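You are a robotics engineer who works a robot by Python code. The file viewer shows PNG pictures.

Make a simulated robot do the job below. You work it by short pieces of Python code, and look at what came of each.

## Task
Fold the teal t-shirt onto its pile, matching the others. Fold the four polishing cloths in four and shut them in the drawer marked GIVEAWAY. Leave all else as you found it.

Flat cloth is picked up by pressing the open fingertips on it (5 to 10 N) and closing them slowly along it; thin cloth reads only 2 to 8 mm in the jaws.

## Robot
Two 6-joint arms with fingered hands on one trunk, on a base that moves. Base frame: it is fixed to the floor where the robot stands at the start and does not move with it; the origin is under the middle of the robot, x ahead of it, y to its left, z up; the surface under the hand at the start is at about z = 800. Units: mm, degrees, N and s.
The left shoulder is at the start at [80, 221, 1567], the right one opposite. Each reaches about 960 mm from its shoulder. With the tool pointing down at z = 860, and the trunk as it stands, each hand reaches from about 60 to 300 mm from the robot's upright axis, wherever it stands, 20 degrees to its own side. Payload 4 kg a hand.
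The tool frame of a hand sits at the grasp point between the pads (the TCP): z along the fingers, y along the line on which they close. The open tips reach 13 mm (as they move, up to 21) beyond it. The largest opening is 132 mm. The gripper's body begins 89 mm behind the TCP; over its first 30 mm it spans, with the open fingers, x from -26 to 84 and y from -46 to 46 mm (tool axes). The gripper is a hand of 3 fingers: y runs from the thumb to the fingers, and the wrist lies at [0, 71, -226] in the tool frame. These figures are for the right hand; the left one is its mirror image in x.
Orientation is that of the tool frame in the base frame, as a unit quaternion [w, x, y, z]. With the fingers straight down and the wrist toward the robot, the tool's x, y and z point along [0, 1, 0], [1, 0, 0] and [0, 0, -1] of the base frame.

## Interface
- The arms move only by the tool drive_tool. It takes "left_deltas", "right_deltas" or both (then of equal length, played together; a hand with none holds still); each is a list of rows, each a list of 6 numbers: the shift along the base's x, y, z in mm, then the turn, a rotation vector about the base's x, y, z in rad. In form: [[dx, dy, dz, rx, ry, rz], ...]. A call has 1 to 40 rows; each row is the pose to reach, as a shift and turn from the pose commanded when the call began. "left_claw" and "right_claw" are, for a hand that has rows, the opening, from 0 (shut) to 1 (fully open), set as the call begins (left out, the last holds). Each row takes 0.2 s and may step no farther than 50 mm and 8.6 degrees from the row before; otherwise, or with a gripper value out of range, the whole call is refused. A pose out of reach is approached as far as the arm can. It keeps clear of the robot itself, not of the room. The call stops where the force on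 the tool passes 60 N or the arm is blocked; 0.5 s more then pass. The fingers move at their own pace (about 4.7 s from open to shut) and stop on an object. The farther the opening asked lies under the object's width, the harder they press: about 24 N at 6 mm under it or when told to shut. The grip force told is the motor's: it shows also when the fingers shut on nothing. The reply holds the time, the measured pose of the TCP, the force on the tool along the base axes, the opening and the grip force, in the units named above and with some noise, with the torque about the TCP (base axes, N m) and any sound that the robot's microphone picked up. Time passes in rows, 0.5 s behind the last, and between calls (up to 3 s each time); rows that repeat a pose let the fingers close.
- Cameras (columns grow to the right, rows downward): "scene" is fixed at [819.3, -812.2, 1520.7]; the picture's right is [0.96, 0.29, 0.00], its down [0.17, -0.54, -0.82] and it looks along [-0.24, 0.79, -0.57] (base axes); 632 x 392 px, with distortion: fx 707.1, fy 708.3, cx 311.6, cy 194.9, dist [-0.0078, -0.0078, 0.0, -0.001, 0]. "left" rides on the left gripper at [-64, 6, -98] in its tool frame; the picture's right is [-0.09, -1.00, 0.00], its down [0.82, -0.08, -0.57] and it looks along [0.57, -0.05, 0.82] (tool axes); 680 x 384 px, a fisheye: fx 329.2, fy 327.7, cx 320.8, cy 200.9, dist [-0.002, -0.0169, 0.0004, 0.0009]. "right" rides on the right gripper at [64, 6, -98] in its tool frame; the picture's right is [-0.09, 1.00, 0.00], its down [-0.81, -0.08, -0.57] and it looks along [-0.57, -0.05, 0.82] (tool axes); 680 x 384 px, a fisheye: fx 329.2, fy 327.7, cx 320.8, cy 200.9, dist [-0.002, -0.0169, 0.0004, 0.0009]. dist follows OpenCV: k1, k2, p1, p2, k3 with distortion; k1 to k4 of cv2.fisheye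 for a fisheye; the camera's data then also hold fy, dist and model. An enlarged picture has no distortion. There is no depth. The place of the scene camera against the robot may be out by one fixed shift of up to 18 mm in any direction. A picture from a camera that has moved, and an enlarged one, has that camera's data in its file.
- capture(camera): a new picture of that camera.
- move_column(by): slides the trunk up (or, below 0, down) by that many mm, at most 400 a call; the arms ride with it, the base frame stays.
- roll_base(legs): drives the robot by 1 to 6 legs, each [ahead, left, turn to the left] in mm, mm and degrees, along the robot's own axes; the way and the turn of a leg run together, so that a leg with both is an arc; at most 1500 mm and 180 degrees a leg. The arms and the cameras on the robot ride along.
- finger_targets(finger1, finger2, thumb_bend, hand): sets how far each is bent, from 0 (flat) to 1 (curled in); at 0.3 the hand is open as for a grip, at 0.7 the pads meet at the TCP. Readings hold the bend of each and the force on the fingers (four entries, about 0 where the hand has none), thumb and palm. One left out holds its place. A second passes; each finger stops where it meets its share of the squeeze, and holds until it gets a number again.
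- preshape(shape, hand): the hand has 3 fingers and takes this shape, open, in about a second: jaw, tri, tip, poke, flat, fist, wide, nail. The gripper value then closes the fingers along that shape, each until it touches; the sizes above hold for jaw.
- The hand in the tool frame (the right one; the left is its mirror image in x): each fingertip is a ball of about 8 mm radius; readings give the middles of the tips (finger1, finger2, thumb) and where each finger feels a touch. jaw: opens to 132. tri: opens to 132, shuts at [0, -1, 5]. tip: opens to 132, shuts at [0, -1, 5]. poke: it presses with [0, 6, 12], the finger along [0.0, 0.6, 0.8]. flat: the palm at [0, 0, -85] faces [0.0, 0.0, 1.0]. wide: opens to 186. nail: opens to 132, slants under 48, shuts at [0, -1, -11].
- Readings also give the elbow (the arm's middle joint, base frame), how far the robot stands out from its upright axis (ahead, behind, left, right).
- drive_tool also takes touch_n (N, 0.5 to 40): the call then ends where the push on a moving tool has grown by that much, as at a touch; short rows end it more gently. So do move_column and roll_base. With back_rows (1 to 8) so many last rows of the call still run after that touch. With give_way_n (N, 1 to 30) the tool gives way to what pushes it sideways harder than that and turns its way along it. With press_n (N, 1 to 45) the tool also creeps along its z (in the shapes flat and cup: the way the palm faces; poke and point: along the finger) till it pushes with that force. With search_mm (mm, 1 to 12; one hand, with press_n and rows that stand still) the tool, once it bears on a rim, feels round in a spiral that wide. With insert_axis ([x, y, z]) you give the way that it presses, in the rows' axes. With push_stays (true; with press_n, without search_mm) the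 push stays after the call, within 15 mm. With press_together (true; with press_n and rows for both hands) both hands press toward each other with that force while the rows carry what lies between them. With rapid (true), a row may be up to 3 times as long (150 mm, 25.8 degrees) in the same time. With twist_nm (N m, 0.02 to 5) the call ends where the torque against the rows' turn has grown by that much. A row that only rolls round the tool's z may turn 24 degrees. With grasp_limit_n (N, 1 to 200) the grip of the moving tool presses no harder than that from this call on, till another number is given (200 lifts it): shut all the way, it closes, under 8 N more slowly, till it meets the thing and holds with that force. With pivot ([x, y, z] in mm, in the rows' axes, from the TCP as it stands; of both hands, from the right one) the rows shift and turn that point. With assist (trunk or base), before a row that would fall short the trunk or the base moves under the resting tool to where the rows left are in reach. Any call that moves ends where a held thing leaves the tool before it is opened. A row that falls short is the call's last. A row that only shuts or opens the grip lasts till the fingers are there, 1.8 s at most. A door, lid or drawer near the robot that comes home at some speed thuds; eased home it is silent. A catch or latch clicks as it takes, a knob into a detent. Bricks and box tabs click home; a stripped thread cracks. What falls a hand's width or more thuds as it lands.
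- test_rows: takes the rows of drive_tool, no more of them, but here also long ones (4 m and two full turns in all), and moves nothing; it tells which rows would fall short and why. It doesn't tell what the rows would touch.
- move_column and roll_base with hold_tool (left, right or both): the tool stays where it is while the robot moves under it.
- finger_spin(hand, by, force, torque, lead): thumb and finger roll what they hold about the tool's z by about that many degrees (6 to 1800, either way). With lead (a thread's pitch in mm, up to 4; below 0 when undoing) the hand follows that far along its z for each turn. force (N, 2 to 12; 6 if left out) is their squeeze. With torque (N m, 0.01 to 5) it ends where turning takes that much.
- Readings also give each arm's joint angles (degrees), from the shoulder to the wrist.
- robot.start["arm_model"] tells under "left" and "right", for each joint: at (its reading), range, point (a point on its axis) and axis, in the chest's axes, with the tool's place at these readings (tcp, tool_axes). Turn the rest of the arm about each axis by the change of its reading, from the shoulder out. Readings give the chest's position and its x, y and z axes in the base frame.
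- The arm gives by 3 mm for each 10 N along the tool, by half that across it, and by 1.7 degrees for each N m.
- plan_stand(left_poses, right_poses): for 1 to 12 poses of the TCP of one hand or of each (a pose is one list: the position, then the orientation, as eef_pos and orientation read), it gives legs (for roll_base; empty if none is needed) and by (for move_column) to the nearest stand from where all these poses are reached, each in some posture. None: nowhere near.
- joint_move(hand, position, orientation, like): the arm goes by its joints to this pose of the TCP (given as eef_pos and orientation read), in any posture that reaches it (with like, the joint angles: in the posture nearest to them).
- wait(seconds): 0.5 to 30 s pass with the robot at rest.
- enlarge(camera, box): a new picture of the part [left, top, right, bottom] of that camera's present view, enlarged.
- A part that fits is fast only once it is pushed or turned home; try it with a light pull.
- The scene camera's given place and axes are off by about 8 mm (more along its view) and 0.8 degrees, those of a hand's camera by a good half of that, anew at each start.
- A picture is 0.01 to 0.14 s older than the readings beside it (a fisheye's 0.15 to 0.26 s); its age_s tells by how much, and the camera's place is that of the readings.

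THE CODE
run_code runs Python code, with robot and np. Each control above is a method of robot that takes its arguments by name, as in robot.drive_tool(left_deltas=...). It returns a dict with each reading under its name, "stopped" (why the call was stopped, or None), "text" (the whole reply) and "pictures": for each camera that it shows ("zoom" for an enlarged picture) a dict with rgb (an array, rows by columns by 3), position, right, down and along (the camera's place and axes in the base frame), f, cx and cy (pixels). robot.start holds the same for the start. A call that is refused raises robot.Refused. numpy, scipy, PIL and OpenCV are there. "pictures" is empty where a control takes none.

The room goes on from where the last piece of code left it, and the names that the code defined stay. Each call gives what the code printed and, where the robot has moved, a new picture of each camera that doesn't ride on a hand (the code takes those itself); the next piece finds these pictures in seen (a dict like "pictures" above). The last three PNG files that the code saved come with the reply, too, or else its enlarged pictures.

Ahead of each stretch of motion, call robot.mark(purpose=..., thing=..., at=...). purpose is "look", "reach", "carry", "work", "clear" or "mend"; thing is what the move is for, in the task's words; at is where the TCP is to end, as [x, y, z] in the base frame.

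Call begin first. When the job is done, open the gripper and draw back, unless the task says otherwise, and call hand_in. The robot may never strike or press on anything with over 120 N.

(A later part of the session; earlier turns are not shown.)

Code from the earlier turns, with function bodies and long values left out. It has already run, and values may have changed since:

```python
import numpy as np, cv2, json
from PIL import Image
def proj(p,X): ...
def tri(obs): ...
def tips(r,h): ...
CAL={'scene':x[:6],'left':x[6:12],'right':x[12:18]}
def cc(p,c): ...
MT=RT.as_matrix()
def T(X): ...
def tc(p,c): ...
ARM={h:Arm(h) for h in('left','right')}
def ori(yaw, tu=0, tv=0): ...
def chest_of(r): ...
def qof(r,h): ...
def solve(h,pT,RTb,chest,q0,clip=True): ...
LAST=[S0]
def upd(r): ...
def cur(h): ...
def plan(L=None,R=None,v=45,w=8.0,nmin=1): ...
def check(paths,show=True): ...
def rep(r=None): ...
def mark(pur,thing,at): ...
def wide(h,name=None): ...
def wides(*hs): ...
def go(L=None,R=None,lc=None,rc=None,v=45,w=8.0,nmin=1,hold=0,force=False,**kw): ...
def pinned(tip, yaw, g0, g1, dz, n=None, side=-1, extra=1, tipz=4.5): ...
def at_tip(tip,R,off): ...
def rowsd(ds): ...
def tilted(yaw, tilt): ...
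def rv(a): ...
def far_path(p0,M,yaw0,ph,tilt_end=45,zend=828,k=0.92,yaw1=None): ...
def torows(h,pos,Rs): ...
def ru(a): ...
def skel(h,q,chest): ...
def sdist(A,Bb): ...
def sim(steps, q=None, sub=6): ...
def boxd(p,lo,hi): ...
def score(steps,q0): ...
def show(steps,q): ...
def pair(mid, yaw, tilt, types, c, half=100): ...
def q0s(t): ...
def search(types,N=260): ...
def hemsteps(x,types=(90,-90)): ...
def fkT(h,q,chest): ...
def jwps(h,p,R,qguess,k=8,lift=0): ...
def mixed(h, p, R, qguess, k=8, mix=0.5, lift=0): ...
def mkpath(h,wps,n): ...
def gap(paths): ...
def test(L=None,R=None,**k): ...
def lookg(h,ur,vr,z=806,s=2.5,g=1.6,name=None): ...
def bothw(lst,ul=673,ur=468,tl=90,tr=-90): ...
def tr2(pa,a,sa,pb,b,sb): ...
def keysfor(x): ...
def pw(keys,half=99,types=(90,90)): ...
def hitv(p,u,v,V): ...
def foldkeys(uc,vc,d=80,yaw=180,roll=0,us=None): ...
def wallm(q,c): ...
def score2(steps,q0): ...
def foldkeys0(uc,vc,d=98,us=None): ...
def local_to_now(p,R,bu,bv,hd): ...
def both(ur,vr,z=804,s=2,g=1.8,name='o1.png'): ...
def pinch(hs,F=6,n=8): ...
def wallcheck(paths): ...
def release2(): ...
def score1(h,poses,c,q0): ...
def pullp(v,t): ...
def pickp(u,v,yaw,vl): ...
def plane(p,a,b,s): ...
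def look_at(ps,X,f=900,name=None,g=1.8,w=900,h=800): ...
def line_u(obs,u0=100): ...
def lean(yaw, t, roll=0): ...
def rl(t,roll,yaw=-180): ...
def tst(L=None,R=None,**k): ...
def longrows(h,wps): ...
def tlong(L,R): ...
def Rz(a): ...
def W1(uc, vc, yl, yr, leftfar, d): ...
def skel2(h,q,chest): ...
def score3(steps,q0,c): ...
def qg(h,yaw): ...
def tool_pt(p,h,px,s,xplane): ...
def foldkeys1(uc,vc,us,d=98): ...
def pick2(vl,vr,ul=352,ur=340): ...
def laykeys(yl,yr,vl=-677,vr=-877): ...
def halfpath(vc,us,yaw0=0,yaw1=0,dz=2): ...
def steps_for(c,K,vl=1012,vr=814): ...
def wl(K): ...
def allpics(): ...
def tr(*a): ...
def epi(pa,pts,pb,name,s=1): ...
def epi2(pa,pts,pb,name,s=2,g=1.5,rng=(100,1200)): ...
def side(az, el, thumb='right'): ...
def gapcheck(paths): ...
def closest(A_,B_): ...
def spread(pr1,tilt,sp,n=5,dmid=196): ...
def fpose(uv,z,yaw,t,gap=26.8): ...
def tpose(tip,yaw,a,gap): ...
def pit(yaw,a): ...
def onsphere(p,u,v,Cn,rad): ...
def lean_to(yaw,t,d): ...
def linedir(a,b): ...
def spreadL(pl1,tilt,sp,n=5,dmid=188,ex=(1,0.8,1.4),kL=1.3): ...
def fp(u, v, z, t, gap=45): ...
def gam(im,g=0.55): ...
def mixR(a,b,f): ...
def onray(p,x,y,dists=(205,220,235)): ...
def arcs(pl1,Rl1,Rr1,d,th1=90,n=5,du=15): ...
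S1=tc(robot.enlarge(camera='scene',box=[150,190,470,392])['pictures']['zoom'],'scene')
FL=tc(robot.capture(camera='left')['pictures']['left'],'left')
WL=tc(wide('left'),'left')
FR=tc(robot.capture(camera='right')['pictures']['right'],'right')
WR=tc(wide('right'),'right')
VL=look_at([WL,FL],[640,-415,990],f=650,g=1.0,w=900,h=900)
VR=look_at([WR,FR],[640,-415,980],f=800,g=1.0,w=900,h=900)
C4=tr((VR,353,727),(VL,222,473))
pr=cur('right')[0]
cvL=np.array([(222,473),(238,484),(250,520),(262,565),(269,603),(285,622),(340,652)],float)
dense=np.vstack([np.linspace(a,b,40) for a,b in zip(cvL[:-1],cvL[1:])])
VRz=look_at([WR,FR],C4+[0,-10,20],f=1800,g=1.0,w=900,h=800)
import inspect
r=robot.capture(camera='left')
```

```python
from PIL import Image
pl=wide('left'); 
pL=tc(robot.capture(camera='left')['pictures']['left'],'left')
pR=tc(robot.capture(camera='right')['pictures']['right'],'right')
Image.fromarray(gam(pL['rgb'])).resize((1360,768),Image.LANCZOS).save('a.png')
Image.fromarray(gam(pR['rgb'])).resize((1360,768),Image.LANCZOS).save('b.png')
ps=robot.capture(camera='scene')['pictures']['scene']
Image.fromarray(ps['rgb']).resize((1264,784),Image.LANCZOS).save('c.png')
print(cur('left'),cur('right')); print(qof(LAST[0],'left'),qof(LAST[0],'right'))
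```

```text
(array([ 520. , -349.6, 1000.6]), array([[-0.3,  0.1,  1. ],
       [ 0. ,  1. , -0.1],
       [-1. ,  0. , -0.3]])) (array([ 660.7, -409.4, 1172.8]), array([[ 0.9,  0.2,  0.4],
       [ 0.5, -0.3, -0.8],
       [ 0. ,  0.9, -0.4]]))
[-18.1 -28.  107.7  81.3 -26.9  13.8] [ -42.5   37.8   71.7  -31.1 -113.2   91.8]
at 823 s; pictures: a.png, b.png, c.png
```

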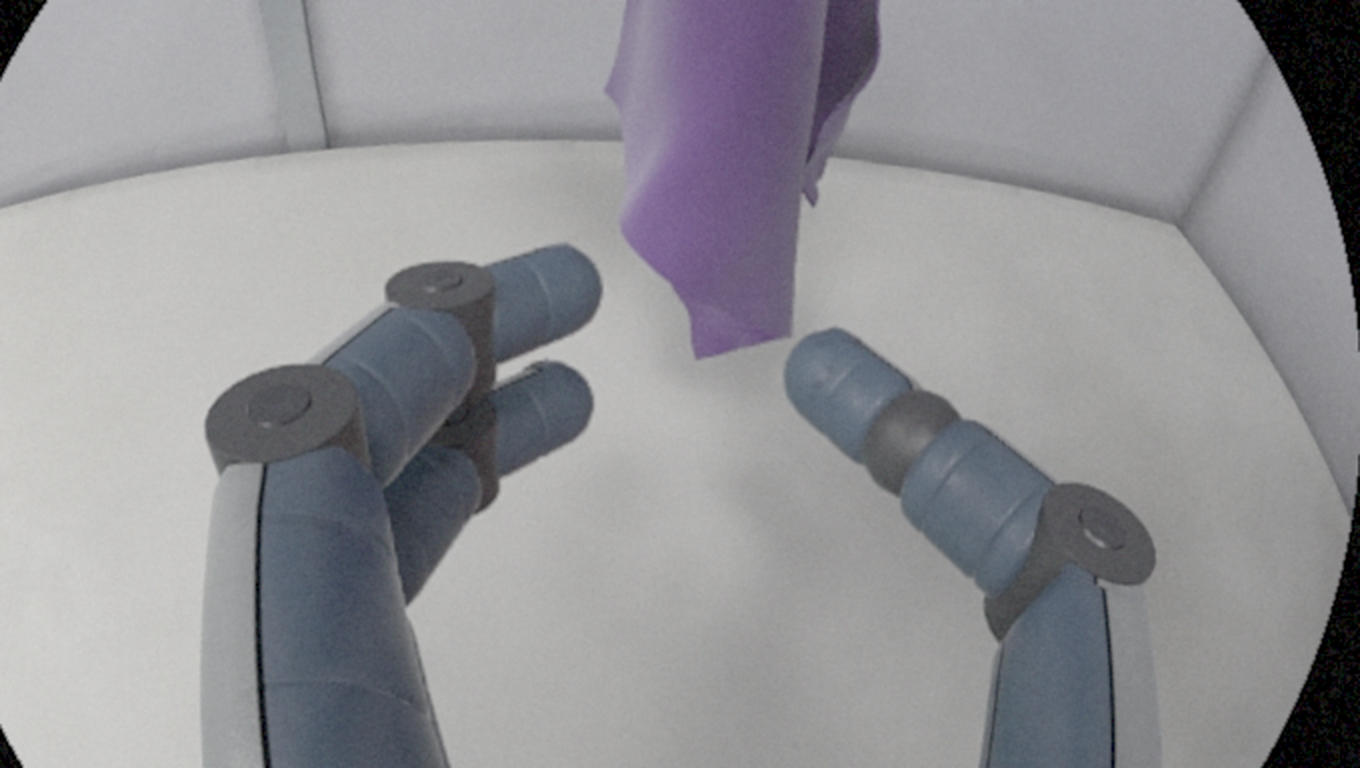

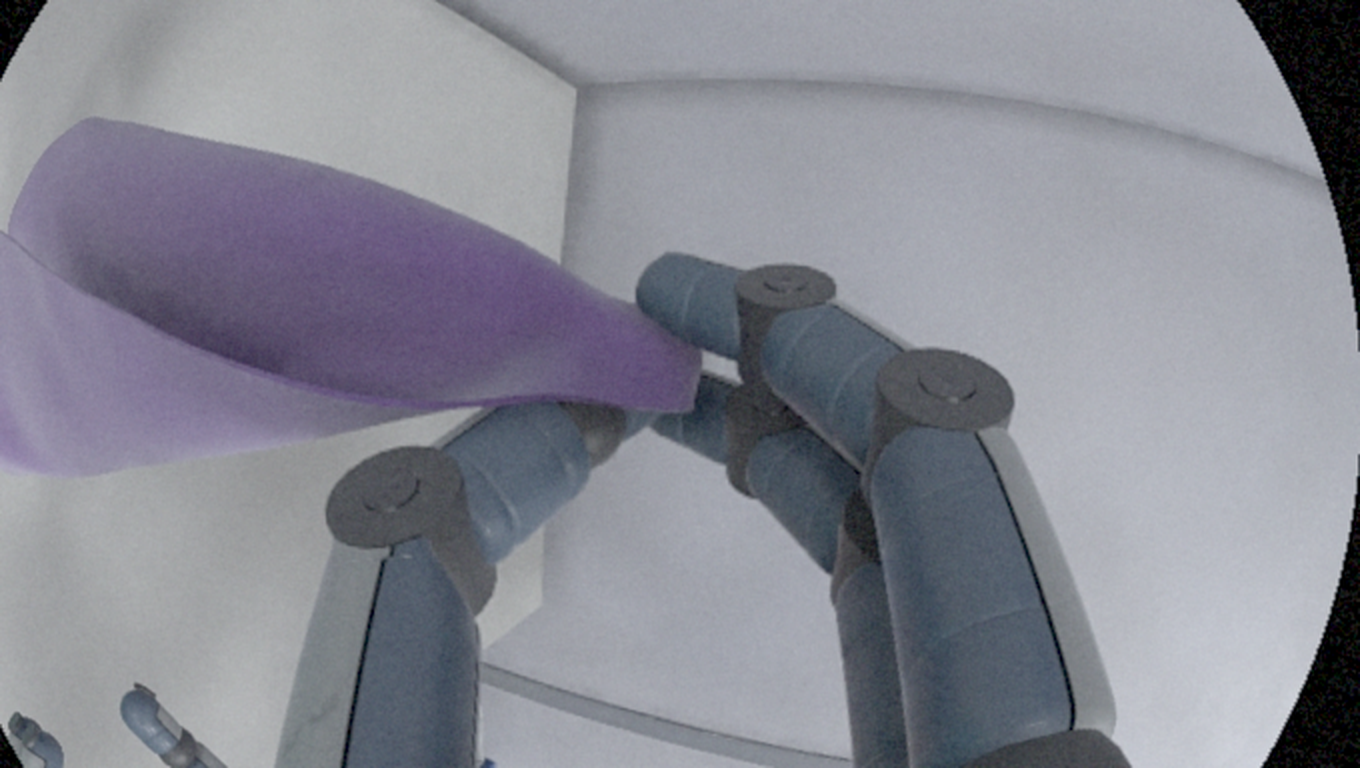

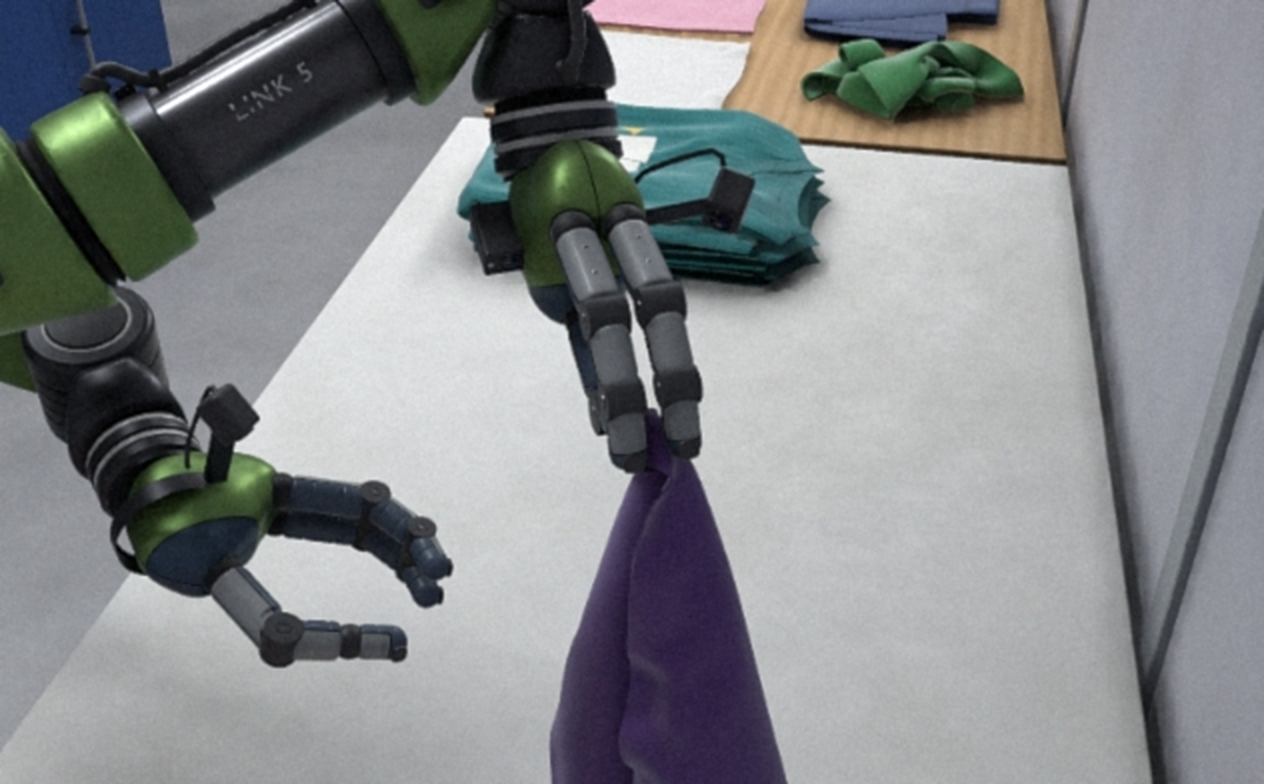

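```python
c=chest_of(LAST[0])
def seq(h,poses,q=None,n=8):
    q=qof(LAST[0],h) if q is None else q; p0,R0_=poses[0]; out=[]
    for (pa,Ra),(pb,Rb) in zip(poses[:-1],poses[1:]):
        for f in np.linspace(0,1,n+1)[1:]:
            q,e=solve(h,np.array(pa)+(np.array(pb)-np.array(pa))*f,mixR(Ra,Rb,f),c,q); out.append(np.r_[q,e,ARM[h].margin(q)])
    return np.array(out)
for dy in (90,105,120):
  for az in (-45,-60):
    P=np.array([640,-440,1175.]); Rr=pit(-62+dy,69)
    C4=P+Rz(dy)@np.array([29,69,-199.]); Rl=side(az,18); pre=C4-75*Rl[:,2]
    a=seq('right',[cur('right'),(P,Rr)]); b=seq('left',[cur('left'),(pre,Rl),(C4,Rl)])
    print(dy,az,'C4',C4.round(),'R',a[-1,:6].round(),'m',a[:,7].min().round(),'q5',a[:,4].min().round(),a[:,4].max().round(),'| L',b[-1,:6].round(),'m',b[:,7].min().round(),'q5',b[:,4].min().round(),b[:,4].max().round(),'gap',round(sdist(skel('left',b[-1,:6],c),skel('right',a[-1,:6],c))))
```

```text
90 -45 C4 [ 571. -411.  976.] R [-19.   6. 121.   5. -98.  -8.] m 3.0 q5 -112.0 -98.0 | L [ -1.  -5.  85.  77. -83.   4.] m 22.0 q5 -93.0 -37.0 gap 113
90 -60 C4 [ 571. -411.  976.] R [-19.   6. 121.   5. -98.  -8.] m 3.0 q5 -112.0 -98.0 | L [   2.    4.   76.   74. -100.   -1.] m 5.0 q5 -110.0 -42.0 gap 111
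105 -45 C4 [ 566. -430.  976.] R [ -12.    8.  118.   15. -101.  -26.] m 4.0 q5 -111.0 -98.0 | L [ -4.  -5.  86.  78. -79.   5.] m 26.0 q5 -89.0 -37.0 gap 111
105 -60 C4 [ 566. -430.  976.] R [ -12.    8.  118.   15. -101.  -26.] m 4.0 q5 -111.0 -98.0 | L [ -1.   3.  77.  75. -97.  -0.] m 7.0 q5 -108.0 -41.0 gap 108
120 -45 C4 [ 566. -449.  976.] R [  -7.   13.  112.   23. -105.  -42.] m 4.0 q5 -111.0 -98.0 | L [ -7.  -5.  86.  78. -76.   5.] m 30.0 q5 -85.0 -36.0 gap 108
120 -60 C4 [ 566. -449.  976.] R [  -7.   13.  112.   23. -105.  -42.] m 4.0 q5 -111.0 -98.0 | L [ -3.   3.  76.  75. -94.   0.] m 10.0 q5 -105.0 -40.0 gap 103
at 823 s; pictures: none, as the robot has not moved
```

```python
dy=110; P=np.array([640,-440,1175.]); Rr=pit(-62+dy,67)
C4=P+Rz(dy)@np.array([29,69,-199.]); Rl=side(-52,18); pre=C4-100*Rl[:,2]
p0,_=cur('right')
Rw=[(p0+(P-p0)*f,pit(-62+dy*f,69-2*f),f) for f in (0.25,0.5,0.75,1)]
Lw=[(pre,Rl,1)]
rows,paths=plan(Lw,Rw,v=40,w=6); check(paths); print(gapcheck(paths),tst(Lw,Rw,w=6),pre)
mark('reach','purple polishing cloth, second corner',pre)
r=go(Lw,Rw,lc=0.26,v=40,w=6,hold=2)
pL1=tc(robot.capture(camera='left')['pictures']['left'],'left')
pR1=tc(robot.capture(camera='right')['pictures']['right'],'right')
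Image.fromarray(gam(pL1['rgb'])).resize((1360,768),Image.LANCZOS).save('a.png')
Image.fromarray(gam(pR1['rgb'])).resize((1360,768),Image.LANCZOS).save('b.png')
print(proj(pL1,C4)*2)
```

```text
left n 21 max err 0 min margin 14 q min [ -17.  -27.   97.   75. -101.    5.] max [ 10. -11. 107.  81. -29.  14.] end [  10.  -11.   97.   75. -101.    5.]
right n 21 max err 0 min margin 2 q min [ -42.    7.   73.  -31. -113.  -31.] max [ -10.   37.  120.   17. -100.   89.] end [ -10.   10.  116.   17. -104.  -31.]
73.1540233991706 every row is in reach [ 506.7 -361.4 1006.9]
t 828.1 stopped None base [85.0, -413.2, 4.2] chest [88.0, -412.1, 1515.1]
  left [ 506.8 -362.  1006.8] y ['0.79', '0.62', '-0.00'] z ['0.59', '-0.75', '-0.31'] F [2.6, -1.4, -0.4] gap 34.6 grip 0.0 q [  11.  -12.   97.   75. -102.    4.]
  right [ 639.5 -440.4 1175.1] y ['0.27', '0.29', '0.92'] z ['0.62', '0.68', '-0.39'] F [-0.4, -2.5, 0.6] gap 0.0 grip 20.1 q [ -11.   10.  117.   17. -105.  -30.]
[666.6 201.4]
at 828 s; pictures: scene, a.png, b.png
```

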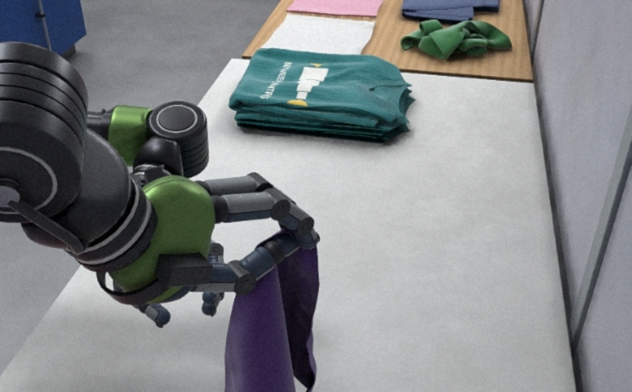

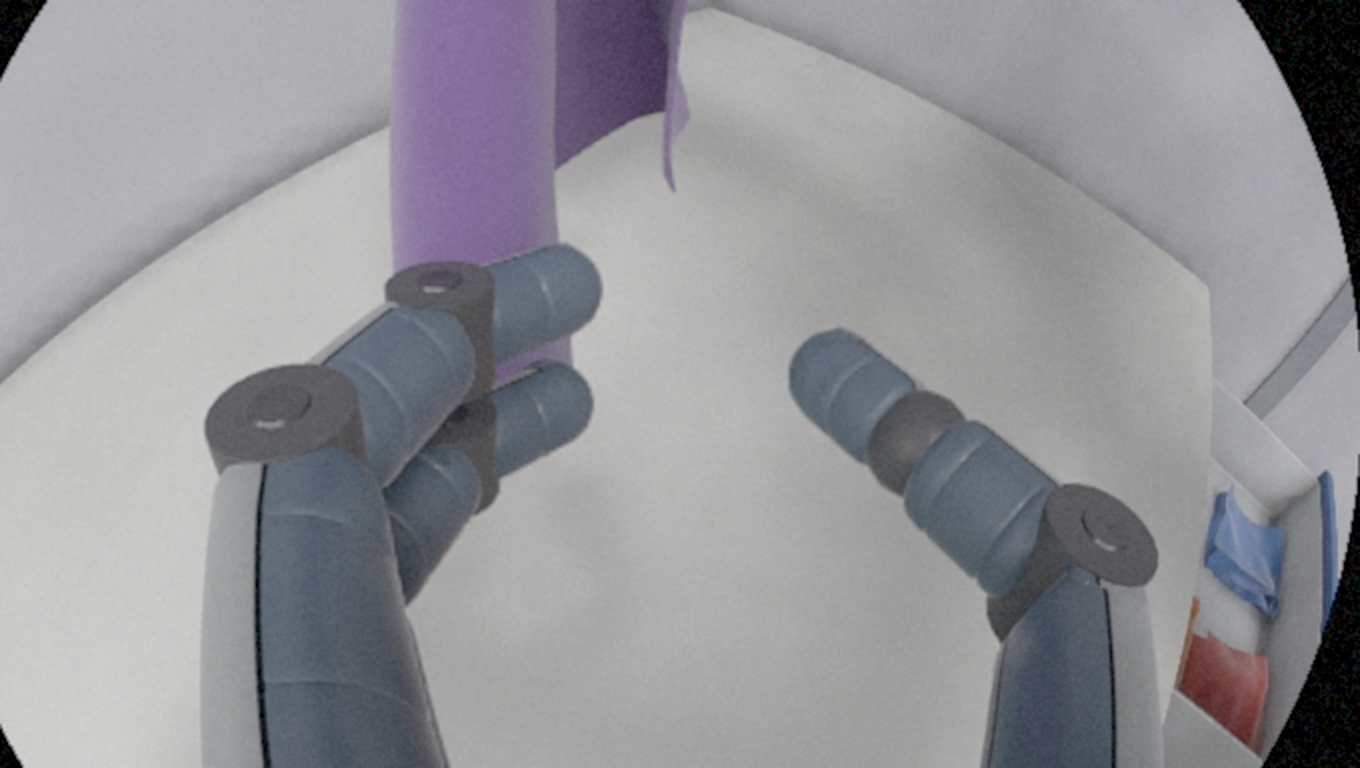

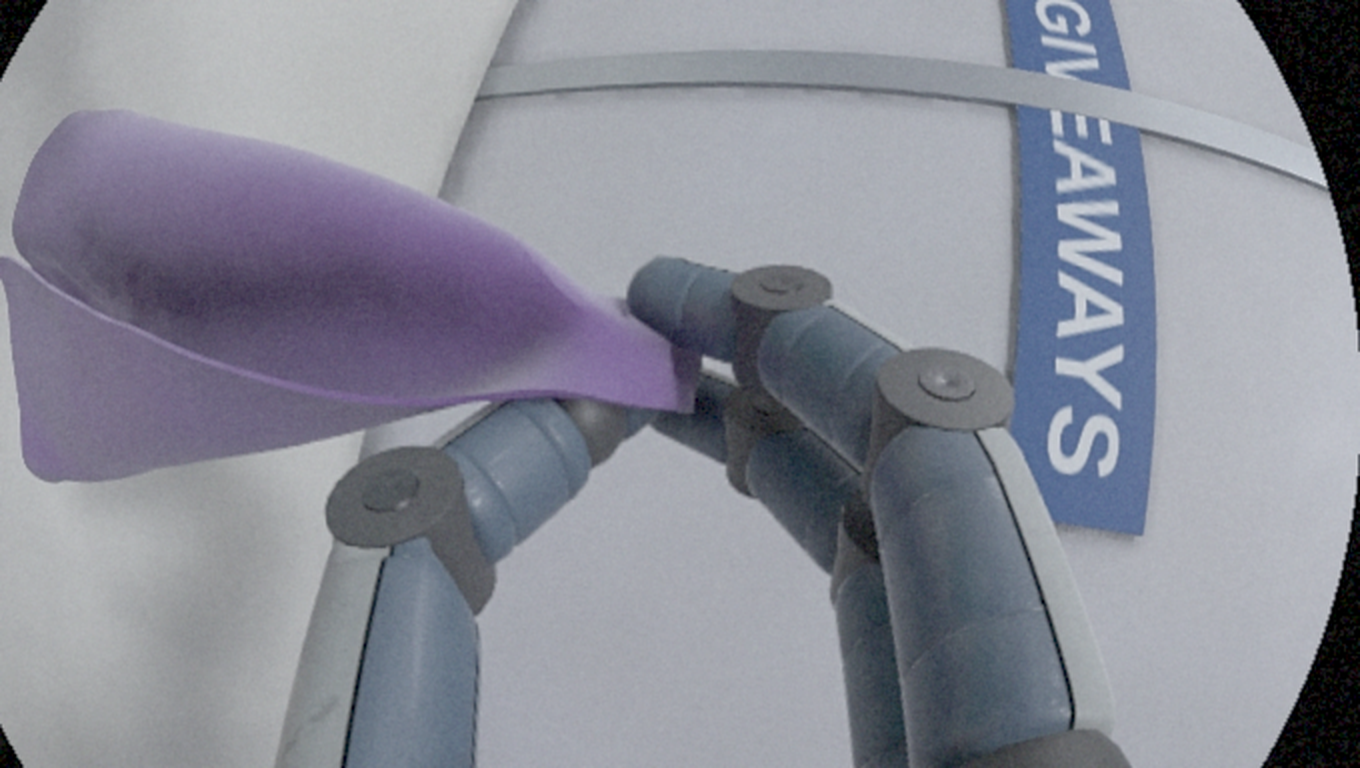

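```python
zl=robot.enlarge(camera='left',box=[270,0,410,130])['pictures']['zoom']
zr=robot.enlarge(camera='right',box=[0,90,160,250])['pictures']['zoom']
Image.fromarray(gam(zl['rgb'])).save('a.png'); Image.fromarray(gam(zr['rgb'])).save('b.png'); print(zl['rgb'].shape,zr['rgb'].shape)
print(proj(pR1,C4)*2)
X=tr((pL1,336.5,94.5),(pR1,2,129))
```

```text
(680, 680, 3) (680, 680, 3)
[ -1.4 221.7]
[ 571.7 -446.7  973.2] [1.3 1.3]
at 828 s; pictures: a.png, b.png
```

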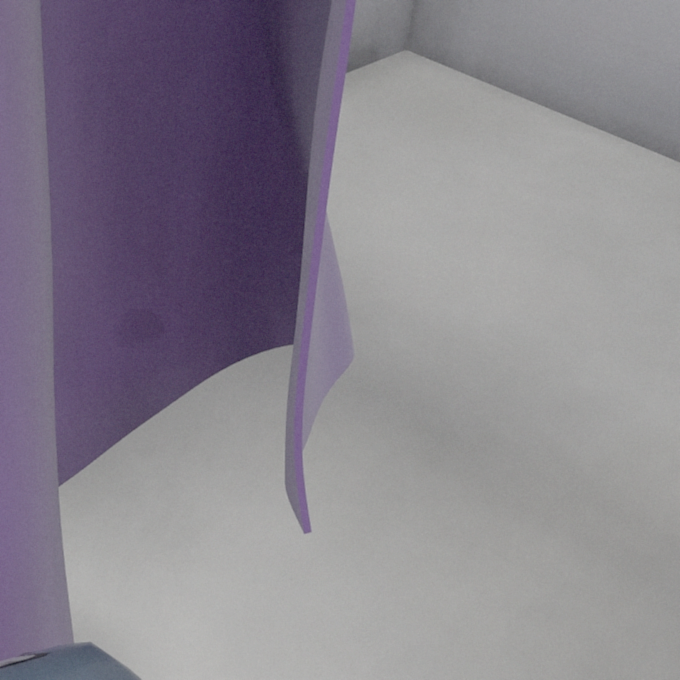

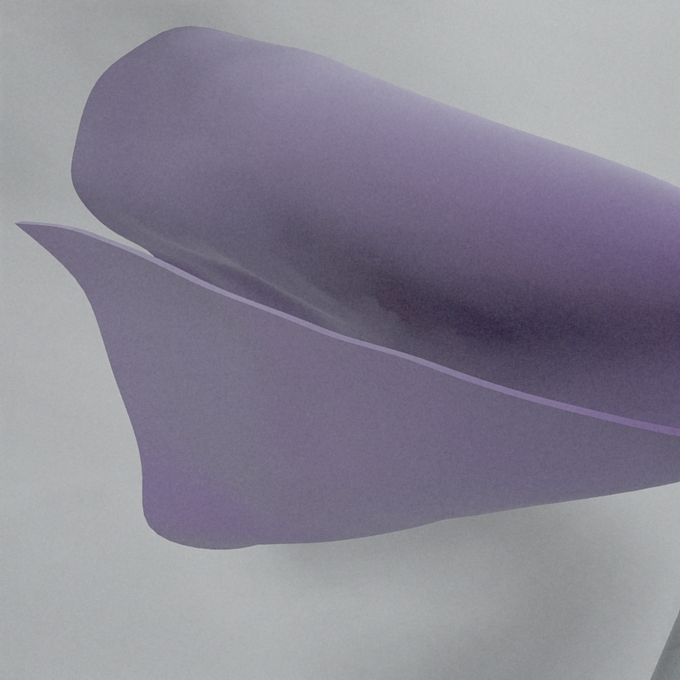

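```python
ZL=tc(zl,'left'); ZR=tc(zr,'right')
C4=tr((ZL,307,532),(ZR,16,224))
def match(pa,pt,pb,poly):
    poly=np.array(poly,float); best=None
    for a,b in zip(poly[:-1],poly[1:]):
        for f in np.linspace(0,1,30):
            q=a+(b-a)*f; X,e=tri([(pa,*pt),(pb,*q)])
            if best is None or np.sum(e)<best[0]: best=(np.sum(e),X,q)
    return best
e1L=[(307,532),(299,470),(299,420),(312,280),(326,170),(346,20)]
e2L=[(307,532),(286,487),(303,450),(320,400),(353,357)]
for pt in [(70,227),(150,255),(250,302),(350,335)]:
    s,X,q=match(ZR,pt,ZL,e1L); print('edge1',pt,X.round(),round(s,1),q.round())
for pt in [(60,255),(88,285),(110,360),(142,450),(143,510)]:
    s,X,q=match(ZR,pt,ZL,e2L); print('edge2',pt,X.round(),round(s,1),q.round())
p,Rl=cur('left'); print(Rl.T@(C4-p))
```

```text
[ 569.4 -447.3  971.5] [1.4 1.4]
edge1 (70, 227) [ 573. -446.  980.] 0.0 [301. 483.]
edge1 (150, 255) [ 577. -449. 1007.] 0.0 [312. 276.]
edge1 (250, 302) [ 583. -454. 1035.] 2.8 [346.  20.]
edge1 (350, 335) [ 592. -458. 1035.] 15.1 [346.  20.]
edge2 (60, 255) [ 575. -452.  969.] 0.1 [303. 523.]
edge2 (88, 285) [ 575. -457.  992.] 0.0 [344. 369.]
edge2 (110, 360) [ 584. -472.  985.] 0.0 [350. 361.]
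edge2 (142, 450) [ 597. -492.  971.] 0.0 [346. 366.]
edge2 (143, 510) [ 615. -515.  918.] 0.1 [303. 523.]
[  1.1  -3.1 111.5]
at 828 s; pictures: none, as the robot has not moved
```

```python
Rl=side(-54,18); G=C4+15*np.array([0.2,-0.1,0.97])+14*np.array([0.52,-0.85,-0.03])
tcp=G-4.5*Rl[:,2]; print(G,tcp)
Lw=[(tcp-45*Rl[:,2],Rl),(tcp,Rl)]
rows,paths=plan(Lw,None,v=22); check(paths); print(gapcheck(paths))
mark('reach','purple polishing cloth, second corner',tcp)
r=go(Lw,None,lc=0.19,v=22)
pL2=tc(robot.capture(camera='left')['pictures']['left'],'left')
Image.fromarray(gam(pL2['rgb'])).resize((1360,768),Image.LANCZOS).save('a.png')
zr=robot.enlarge(camera='right',box=[0,90,160,250])['pictures']['zoom']; Image.fromarray(gam(zr['rgb'])).save('b.png')
print(proj(pL2,C4)*2,proj(pL2,G)*2)
```

```text
[ 579.7 -460.7  985.6] [ 577.2 -457.3  987. ]
left n 8 max err 0 min margin 15 q min [  -5.  -10.   81.   75. -100.    4.] max [  9.   1.  96.  77. -87.   6.] end [ -5.   1.  81.  77. -87.   4.]
84.7078013784454
t 831.0 stopped None base [85.0, -413.2, 4.1] chest [88.5, -412.3, 1515.1]
  left [ 577.2 -456.7  986.4] y ['0.81', '0.59', '0.00'] z ['0.56', '-0.76', '-0.31'] F [2.2, -1.4, -0.1] gap 25.1 grip 0.1 q [ -6.   0.  82.  76. -87.   5.]
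  right [ 639.7 -440.4 1175.1] y ['0.27', '0.29', '0.92'] z ['0.62', '0.68', '-0.39'] F [-0.5, -2.8, 0.5] gap 0.0 grip 19.9 q [ -11.   10.  117.   17. -105.  -30.]
[686.2 478.3] [693.9 356.4]
at 832 s; pictures: scene, a.png, b.png
```

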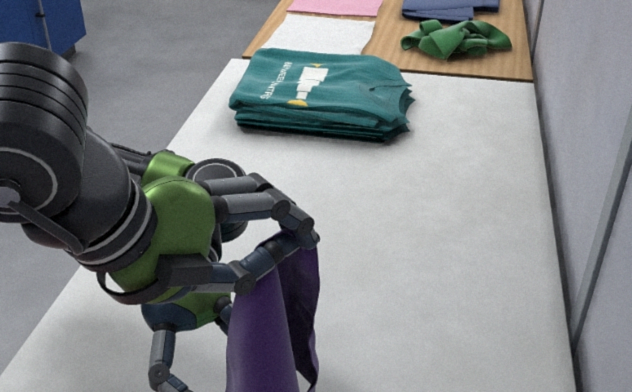

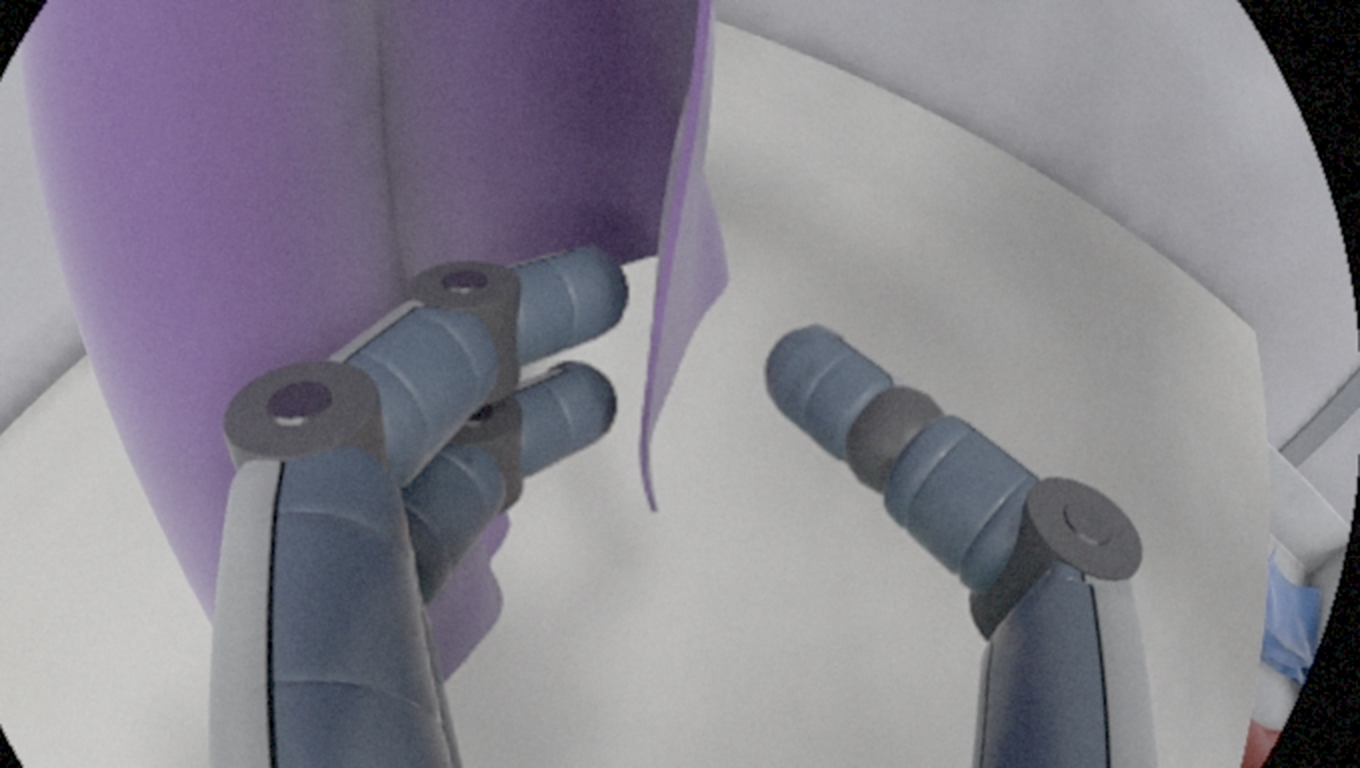

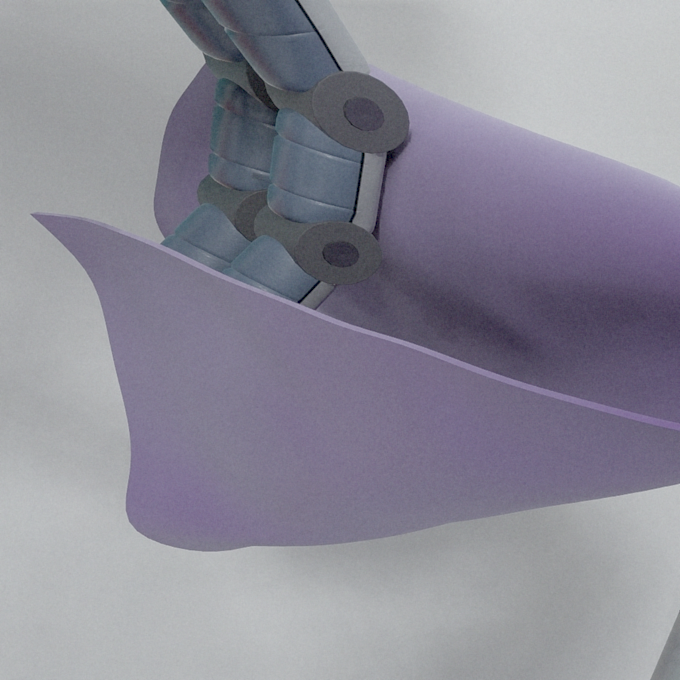

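```python
ZR=tc(zr,'right'); C4=tr((pL2,327.5,256),(ZR,32,213)); p,Rl=cur('left'); print(Rl.T@(C4-p))
e1=[(327.5,256),(322,225),(326,180),(333,120),(345,55),(353,0)]
for pt in [(90,222),(165,247),(250,290)]:
    s,X,q=match(ZR,pt,pL2,e1); print('edge1',(Rl.T@(X-p)).round(1),round(s,1),q.round())
```

```text
[ 571.6 -443.8  959.8] [0.6 0.6]
[29.6  3.1 -4.7]
edge1 [15.3  6.6 -7.7] 0.0 [324. 234.]
edge1 [-13.    8.5 -12.1] 0.1 [327. 170.]
edge1 [-47.8   8.  -16.3] 0.0 [345.  53.]
at 832 s; pictures: none, as the robot has not moved
```

```python
X=tr((ZL,307,532),(pL2,327.5,256)); print(Rl.T@(X-p))
X=tr((ZL,307,532),(pL2,327.5,256),(ZR,32,213)); print(Rl.T@(X-p))
r=LAST[0]
tp_=np.array([T(t) for t in tips(r,'left')]); print(tp_.round(1))
print(proj(ZR,tp_).round()); print((proj(pL2,tp_)*2).round())
for d in (95,105,115,125,135):
    pp=pL2; 
    # point on the ray of the tip
    Xs=tri([(pL2,327.5,256),(ZR,32,213)])[0]; dirv=(Xs-pL2['position']); dirv/=np.linalg.norm(dirv); Y=pL2['position']+d*dirv
    print(d,(Rl.T@(Y-p)).round(1),proj(ZR,Y).round(),proj(ZL,Y).round())
```

```text
[ 566.3 -435.9  979.2] [2.1 2.1]
[ 14.2   3.5 -19.9]
[ 569.5 -442.7  971.6] [2.6 4.2 2.1]
[ 19.    2.  -10.5]
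[[ 597.7 -451.5  996.3]
 [ 594.2 -445.3  972.8]
 [ 562.  -473.   985.1]]
[[264. 307.]
 [211. 271.]
 [-84. 326.]]
[[584. 292.]
 [574. 407.]
 [809. 370.]]
95 [  6.6   6.3 -28.1] [ 59. 137.] [280. 491.]
105 [ 13.6   5.3 -21. ] [ 52. 162.] [281. 528.]
115 [ 20.5   4.3 -13.9] [ 45. 186.] [281. 562.]
125 [27.5  3.3 -6.8] [ 39. 208.] [281. 593.]
135 [34.5  2.4  0.3] [ 33. 229.] [281. 621.]
at 832 s; pictures: none, as the robot has not moved
```

```python
def ray(pp,x,y):
    X1=tri([(pp,x,y),({**pp,'position':pp['position']+30*pp['right']},x-60,y)])[0]
    return X1
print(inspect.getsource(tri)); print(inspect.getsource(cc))
for nm,a,b in [('distal',(232,140.5),(339,252)),('middle',(149.5,199),(363,113))]:
    X=tr((pL2,*a),(ZR,*b)); print(nm,(Rl.T@(X-p)).round(1))
print(r['left_fingertips'])
```

```text
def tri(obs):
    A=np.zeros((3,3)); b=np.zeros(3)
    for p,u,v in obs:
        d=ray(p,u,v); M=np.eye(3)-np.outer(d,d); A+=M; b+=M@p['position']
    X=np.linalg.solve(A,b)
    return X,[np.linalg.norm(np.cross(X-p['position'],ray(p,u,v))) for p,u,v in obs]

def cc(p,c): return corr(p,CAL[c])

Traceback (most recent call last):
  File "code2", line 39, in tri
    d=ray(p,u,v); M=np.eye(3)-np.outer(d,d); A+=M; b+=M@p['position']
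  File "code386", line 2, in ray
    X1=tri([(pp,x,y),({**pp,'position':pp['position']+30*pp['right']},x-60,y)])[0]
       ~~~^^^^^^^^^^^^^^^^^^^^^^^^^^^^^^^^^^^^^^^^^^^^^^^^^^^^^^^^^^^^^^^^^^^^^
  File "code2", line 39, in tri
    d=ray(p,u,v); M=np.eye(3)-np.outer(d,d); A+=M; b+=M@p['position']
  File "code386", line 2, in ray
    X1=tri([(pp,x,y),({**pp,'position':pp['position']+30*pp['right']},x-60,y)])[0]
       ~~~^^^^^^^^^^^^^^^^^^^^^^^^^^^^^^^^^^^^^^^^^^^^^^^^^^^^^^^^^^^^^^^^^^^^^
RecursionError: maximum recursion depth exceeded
at 832 s; pictures: none, as the robot has not moved
```

```python
import linecache
src=''.join(linecache.getlines('code2'))
i=src.index('def ray'); j=src.index('\ndef ',i+5); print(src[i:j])
import re
cands=[k for k in linecache.cache if k.startswith('code') and 'def ray(' in ''.join(linecache.getlines(k))]; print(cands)
exec(src[i:j])
for nm,a,b in [('distal',(232,140.5),(339,252)),('middle',(149.5,199),(363,113))]:
    X=tr((pL2,*a),(ZR,*b)); print(nm,(Rl.T@(X-p)).round(1))
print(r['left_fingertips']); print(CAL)
```

```text
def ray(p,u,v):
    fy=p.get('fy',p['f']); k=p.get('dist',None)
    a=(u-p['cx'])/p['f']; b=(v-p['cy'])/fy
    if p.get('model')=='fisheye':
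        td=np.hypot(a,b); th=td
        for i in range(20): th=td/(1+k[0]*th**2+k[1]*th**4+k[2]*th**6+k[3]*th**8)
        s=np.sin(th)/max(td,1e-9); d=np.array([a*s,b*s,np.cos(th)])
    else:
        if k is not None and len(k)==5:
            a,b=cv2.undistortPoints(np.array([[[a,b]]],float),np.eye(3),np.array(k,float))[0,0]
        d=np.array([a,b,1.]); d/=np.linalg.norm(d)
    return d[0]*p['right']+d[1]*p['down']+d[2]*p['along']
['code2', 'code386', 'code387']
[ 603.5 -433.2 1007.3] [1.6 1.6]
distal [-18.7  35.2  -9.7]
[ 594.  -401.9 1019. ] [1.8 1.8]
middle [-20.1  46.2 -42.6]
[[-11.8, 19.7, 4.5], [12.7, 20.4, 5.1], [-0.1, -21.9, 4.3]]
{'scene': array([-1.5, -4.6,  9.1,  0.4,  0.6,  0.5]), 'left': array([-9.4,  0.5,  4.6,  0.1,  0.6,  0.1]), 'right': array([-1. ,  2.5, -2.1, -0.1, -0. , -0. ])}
at 832 s; pictures: none, as the robot has not moved
```

```python
zl=robot.enlarge(camera='left',box=[250,100,430,280])['pictures']['zoom']
zr=robot.enlarge(camera='right',box=[0,90,160,250])['pictures']['zoom']
Image.fromarray(gam(zl['rgb'])).save('a.png'); Image.fromarray(gam(zr['rgb'])).save('b.png')
```

```text
at 833 s; pictures: a.png, b.png
```

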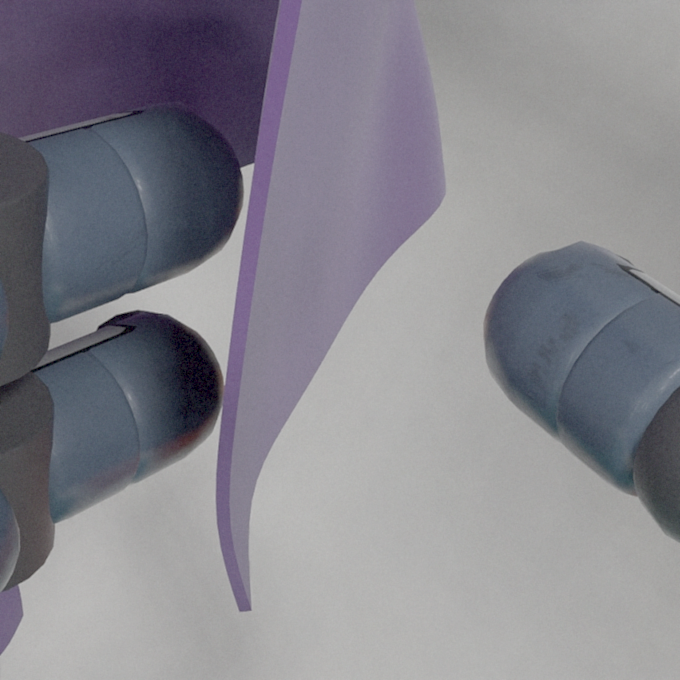

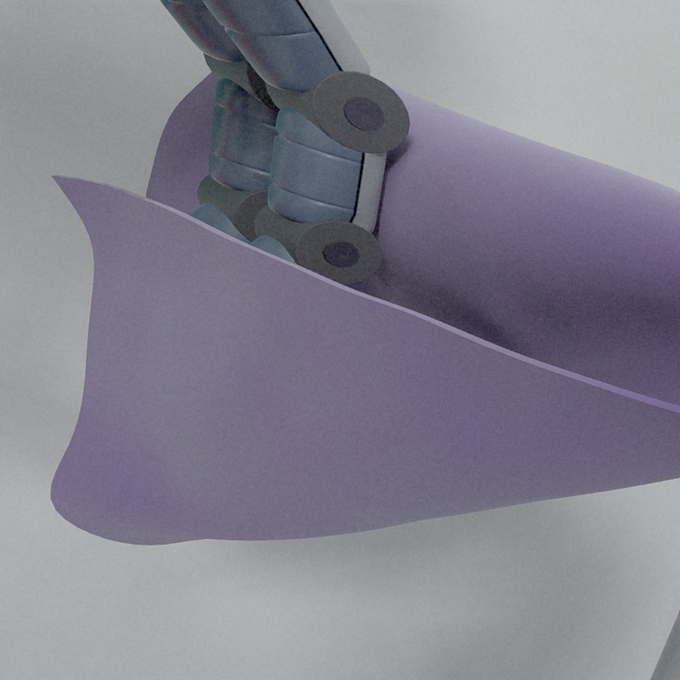

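```python
ZL=tc(zl,'left'); ZR=tc(zr,'right')
C4=tr((ZL,245,611),(ZR,52,176)); print((Rl.T@(C4-p)).round(1))
e1L=[(245,611),(224,530),(228,420),(246,280),(264,150),(289,0)]
for pt in [(100,186),(150,198),(200,222),(300,268)]:
    s,X,q=match(ZR,pt,ZL,e1L); print('edge1',(Rl.T@(X-p)).round(1),round(s,1),q.round())
e2L=[(250,611),(252,510),(270,450),(320,360),(380,270),(445,200)]
for pt in [(75,208),(93,250),(88,350),(78,420)]:
    s,X,q=match(ZR,pt,ZL,e2L); print('edge2',(Rl.T@(X-p)).round(1),round(s,1),q.round())
```

```text
[ 571.  -435.1  966.6] [0.9 0.9]
[ 25.5   7.7 -13.9]
edge1 [ 16.4  10.6 -15. ] 0.1 [231. 555.]
edge1 [ -1.7  12.3 -18.3] 0.0 [228. 424.]
edge1 [-23.5  11.9 -20.8] 0.0 [257. 199.]
edge1 [-38.3  14.8 -16.8] 8.4 [289.   0.]
edge2 [26.3  7.8 -6.9] 0.0 [251. 573.]
edge2 [27.7  7.6  3.5] 0.0 [252. 517.]
edge2 [-5.  -6.1 11.8] 0.0 [411. 236.]
edge2 [  5.7 -10.7  33.4] 0.0 [414. 234.]
at 833 s; pictures: none, as the robot has not moved
```

```python
d=MT@(Rl@np.array([7,1,-6.])); row=[float(a) for a in d]+[0.,0.,0.]
r=upd(robot.drive_tool(left_deltas=[row]*5,left_claw=0,grasp_limit_n=20)); rep(r); print(r['left_fingertips'])
zl=robot.enlarge(camera='left',box=[230,80,450,300])['pictures']['zoom']
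zr=robot.enlarge(camera='right',box=[0,90,160,250])['pictures']['zoom']
Image.fromarray(gam(zl['rgb'])).save('a.png'); Image.fromarray(gam(zr['rgb'])).save('b.png')
```

```text
t 834.7 stopped None base [85.0, -413.2, 4.2] chest [88.4, -412.3, 1515.1]
  left [ 573.5 -449.7  981.7] y ['0.81', '0.59', '0.00'] z ['0.56', '-0.76', '-0.31'] F [3.0, -1.1, 0.2] gap 0.0 grip 11.3 q [ -5.  -0.  82.  76. -88.   4.]
  right [ 639.6 -440.4 1175.1] y ['0.27', '0.29', '0.92'] z ['0.62', '0.68', '-0.39'] F [-0.6, -2.1, 0.6] gap 0.0 grip 20.0 q [ -11.   10.  117.   17. -105.  -30.]
[[-11.9, 5.4, 7.0], [12.3, 5.3, 7.4], [-0.1, -6.5, 6.7]]
at 835 s; pictures: scene, a.png, b.png
```

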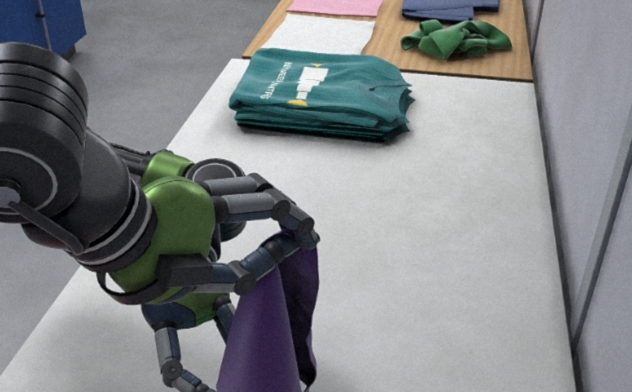

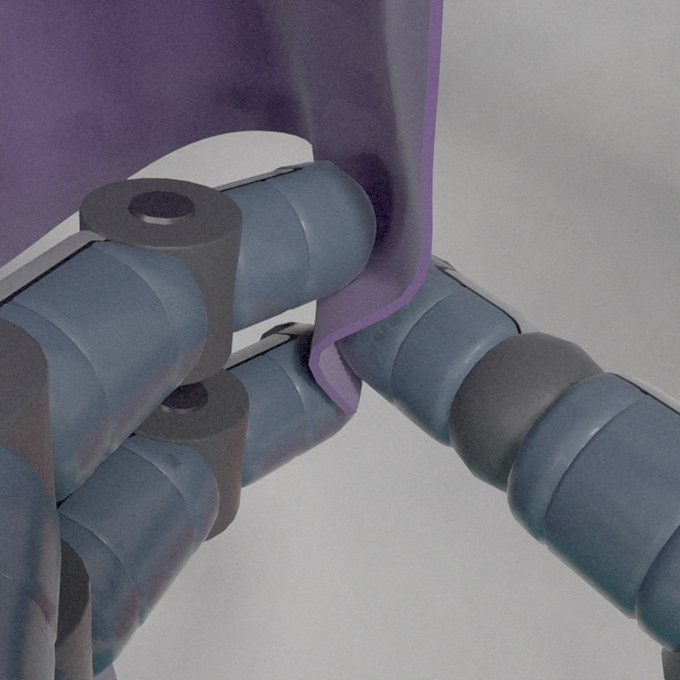

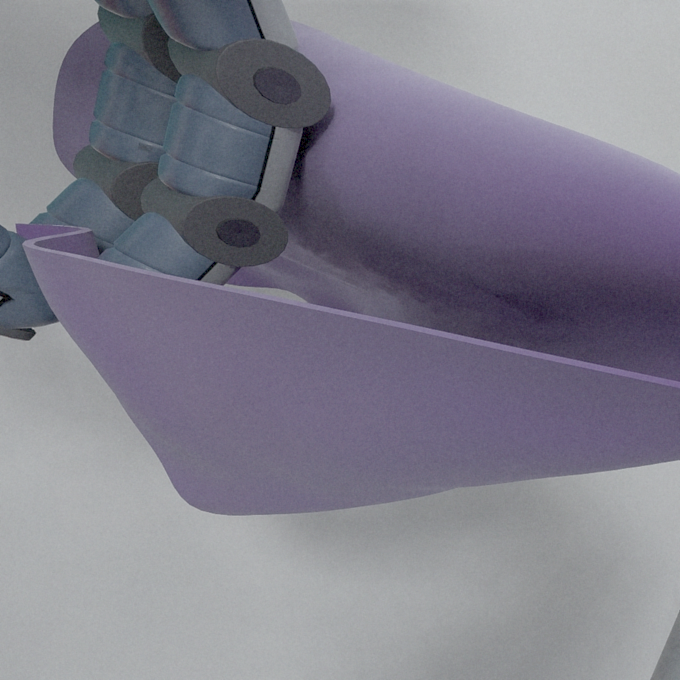

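```python
pl0,Rl0=cur('left'); pr0,Rr0=cur('right'); d0=pl0-pr0; print(d0,np.linalg.norm(d0))
pr1=np.array([455,-440,1085.]); Lw=[];Rw=[]
for f,th,ph,d,fl,yr in [(0.16,30,152,198,0.06,45),(0.34,44,130,194,0.24,34),(0.55,60,112,194,0.5,20),(0.78,77,98,195,0.78,8),(1,90,90,197,1,0)]:
    P=pr0+(pr1-pr0)*np.array([f**1.2,f,f**2]); t,a=np.radians(th),np.radians(ph)
    Lw.append((P+d*np.array([np.sin(t)*np.cos(a),np.sin(t)*np.sin(a),-np.cos(t)]),mixR(Rl0,ori(0,68),fl),f)); Rw.append((P,pit(yr,67+f),f))
    print(Lw[-1][0].round(),P.round())
rows,paths=plan(Lw,Rw,v=35,w=7); check(paths); print(gapcheck(paths),tst(Lw,Rw,v=35,w=7))
q=qof(LAST[0],'left')
for p_,R_ in list(zip(*paths['left']))[::2]:
    q,e=solve('left',p_,R_,chest_of(LAST[0]),q); print(q.round())
```

```text
[ -66.2   -9.3 -193.4] 204.61322049173648
[ 532. -394. 1001.] [ 619. -440. 1173.]
[ 502. -337. 1025.] [ 589. -440. 1165.]
[ 487. -284. 1051.] [ 550. -440. 1148.]
[ 476. -252. 1076.] [ 503. -440. 1120.]
[ 455. -243. 1085.] [ 455. -440. 1085.]
left n 17 max err 0 min margin 7 q min [ -16.  -37.   84.   -8. -100.    1.] max [ 11.  -1. 140.  75. -77.  17.] end [-16. -37. 140.  -8. -77.  17.]
right n 17 max err 0 min margin 11 q min [ -54.  -18.  117.  -22. -104.  -30.] max [-11.  10. 133.  17. -93.  49.] end [-54. -18. 129. -22. -93.  49.]
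19.104557647548333 every row is in reach
[ -3.  -1.  84.  75. -89.   4.]
[  2.  -7.  94.  72. -94.   6.]
[  7. -13. 107.  63. -98.   6.]
[  11.  -18.  117.   53. -100.    4.]
[ 11. -22. 127.  41. -99.   2.]
[  8. -26. 134.  29. -94.   1.]
[  1. -30. 138.  15. -87.   3.]
[ -9. -34. 140.   1. -80.  10.]
[-16. -37. 140.  -8. -77.  17.]
at 837 s; pictures: scene
```

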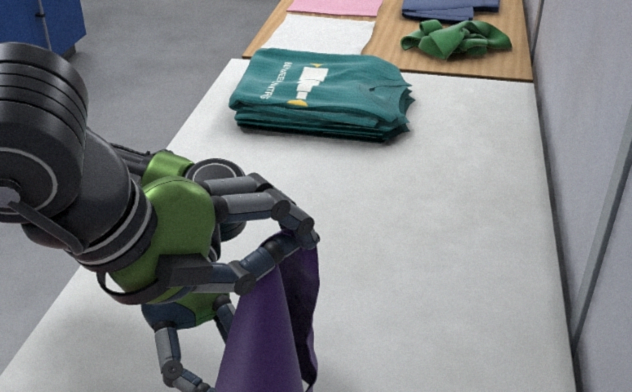

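```python
pr1=np.array([490,-440,1085.]); Lw=[];Rw=[]
for f,th,ph,d,fl,yr in [(0.16,30,152,198,0.06,45),(0.34,44,130,194,0.24,34),(0.55,60,112,194,0.5,20),(0.78,77,98,195,0.78,8),(1,90,90,197,1,0)]:
    P=pr0+(pr1-pr0)*np.array([f**1.2,f,f**2]); t,a=np.radians(th),np.radians(ph)
    Lw.append((P+d*np.array([np.sin(t)*np.cos(a),np.sin(t)*np.sin(a),-np.cos(t)]),mixR(Rl0,ori(0,68),fl),f)); Rw.append((P,pit(yr,67+f),f))
rows,paths=plan(Lw,Rw,v=30,w=6.5); check(paths); g=gapcheck(paths); print(g); assert g>10
mark('work','purple polishing cloth, spread by two corners',Lw[-1][0])
r=go(Lw,Rw,v=30,w=6.5); print(r['left_fingertips'],r['right_fingertips'])
pL=tc(robot.capture(camera='left')['pictures']['left'],'left')
pR=tc(robot.capture(camera='right')['pictures']['right'],'right')
Image.fromarray(gam(pL['rgb'])).resize((1360,768),Image.LANCZOS).save('a.png')
Image.fromarray(gam(pR['rgb'])).resize((1360,768),Image.LANCZOS).save('b.png')
```

```text
left n 18 max err 0 min margin 10 q min [ -13.  -30.   83.   -7. -100.    2.] max [ 11.  -1. 137.  75. -80.  14.] end [-13. -30. 137.  -7. -80.  14.]
right n 18 max err 0 min margin 11 q min [ -49.  -15.  117.  -20. -104.  -30.] max [-11.  10. 130.  17. -92.  43.] end [-49. -15. 127. -20. -92.  43.]
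19.063470375569793
t 840.9 stopped None base [85.0, -413.2, 4.2] chest [86.2, -412.1, 1515.1]
  left [ 489.5 -243.  1085.1] y ['0.38', '0.00', '0.93'] z ['0.93', '-0.00', '-0.38'] F [1.3, -1.0, 2.0] gap 0.0 grip 20.0 q [-13. -31. 138.  -6. -80.  14.]
  right [ 489.  -439.8 1085.7] y ['0.38', '0.00', '0.93'] z ['0.93', '-0.00', '-0.38'] F [-0.9, -0.7, 0.5] gap 0.0 grip 20.2 q [-49. -15. 127. -20. -92.  44.]
[[-11.4, 4.1, 4.8], [12.1, 3.3, 6.0], [0.5, -3.6, 4.3]] [[11.9, 5.3, 5.9], [-12.0, 3.9, 6.1], [0.4, 0.6, 3.2]]
at 841 s; pictures: scene, a.png, b.png
```

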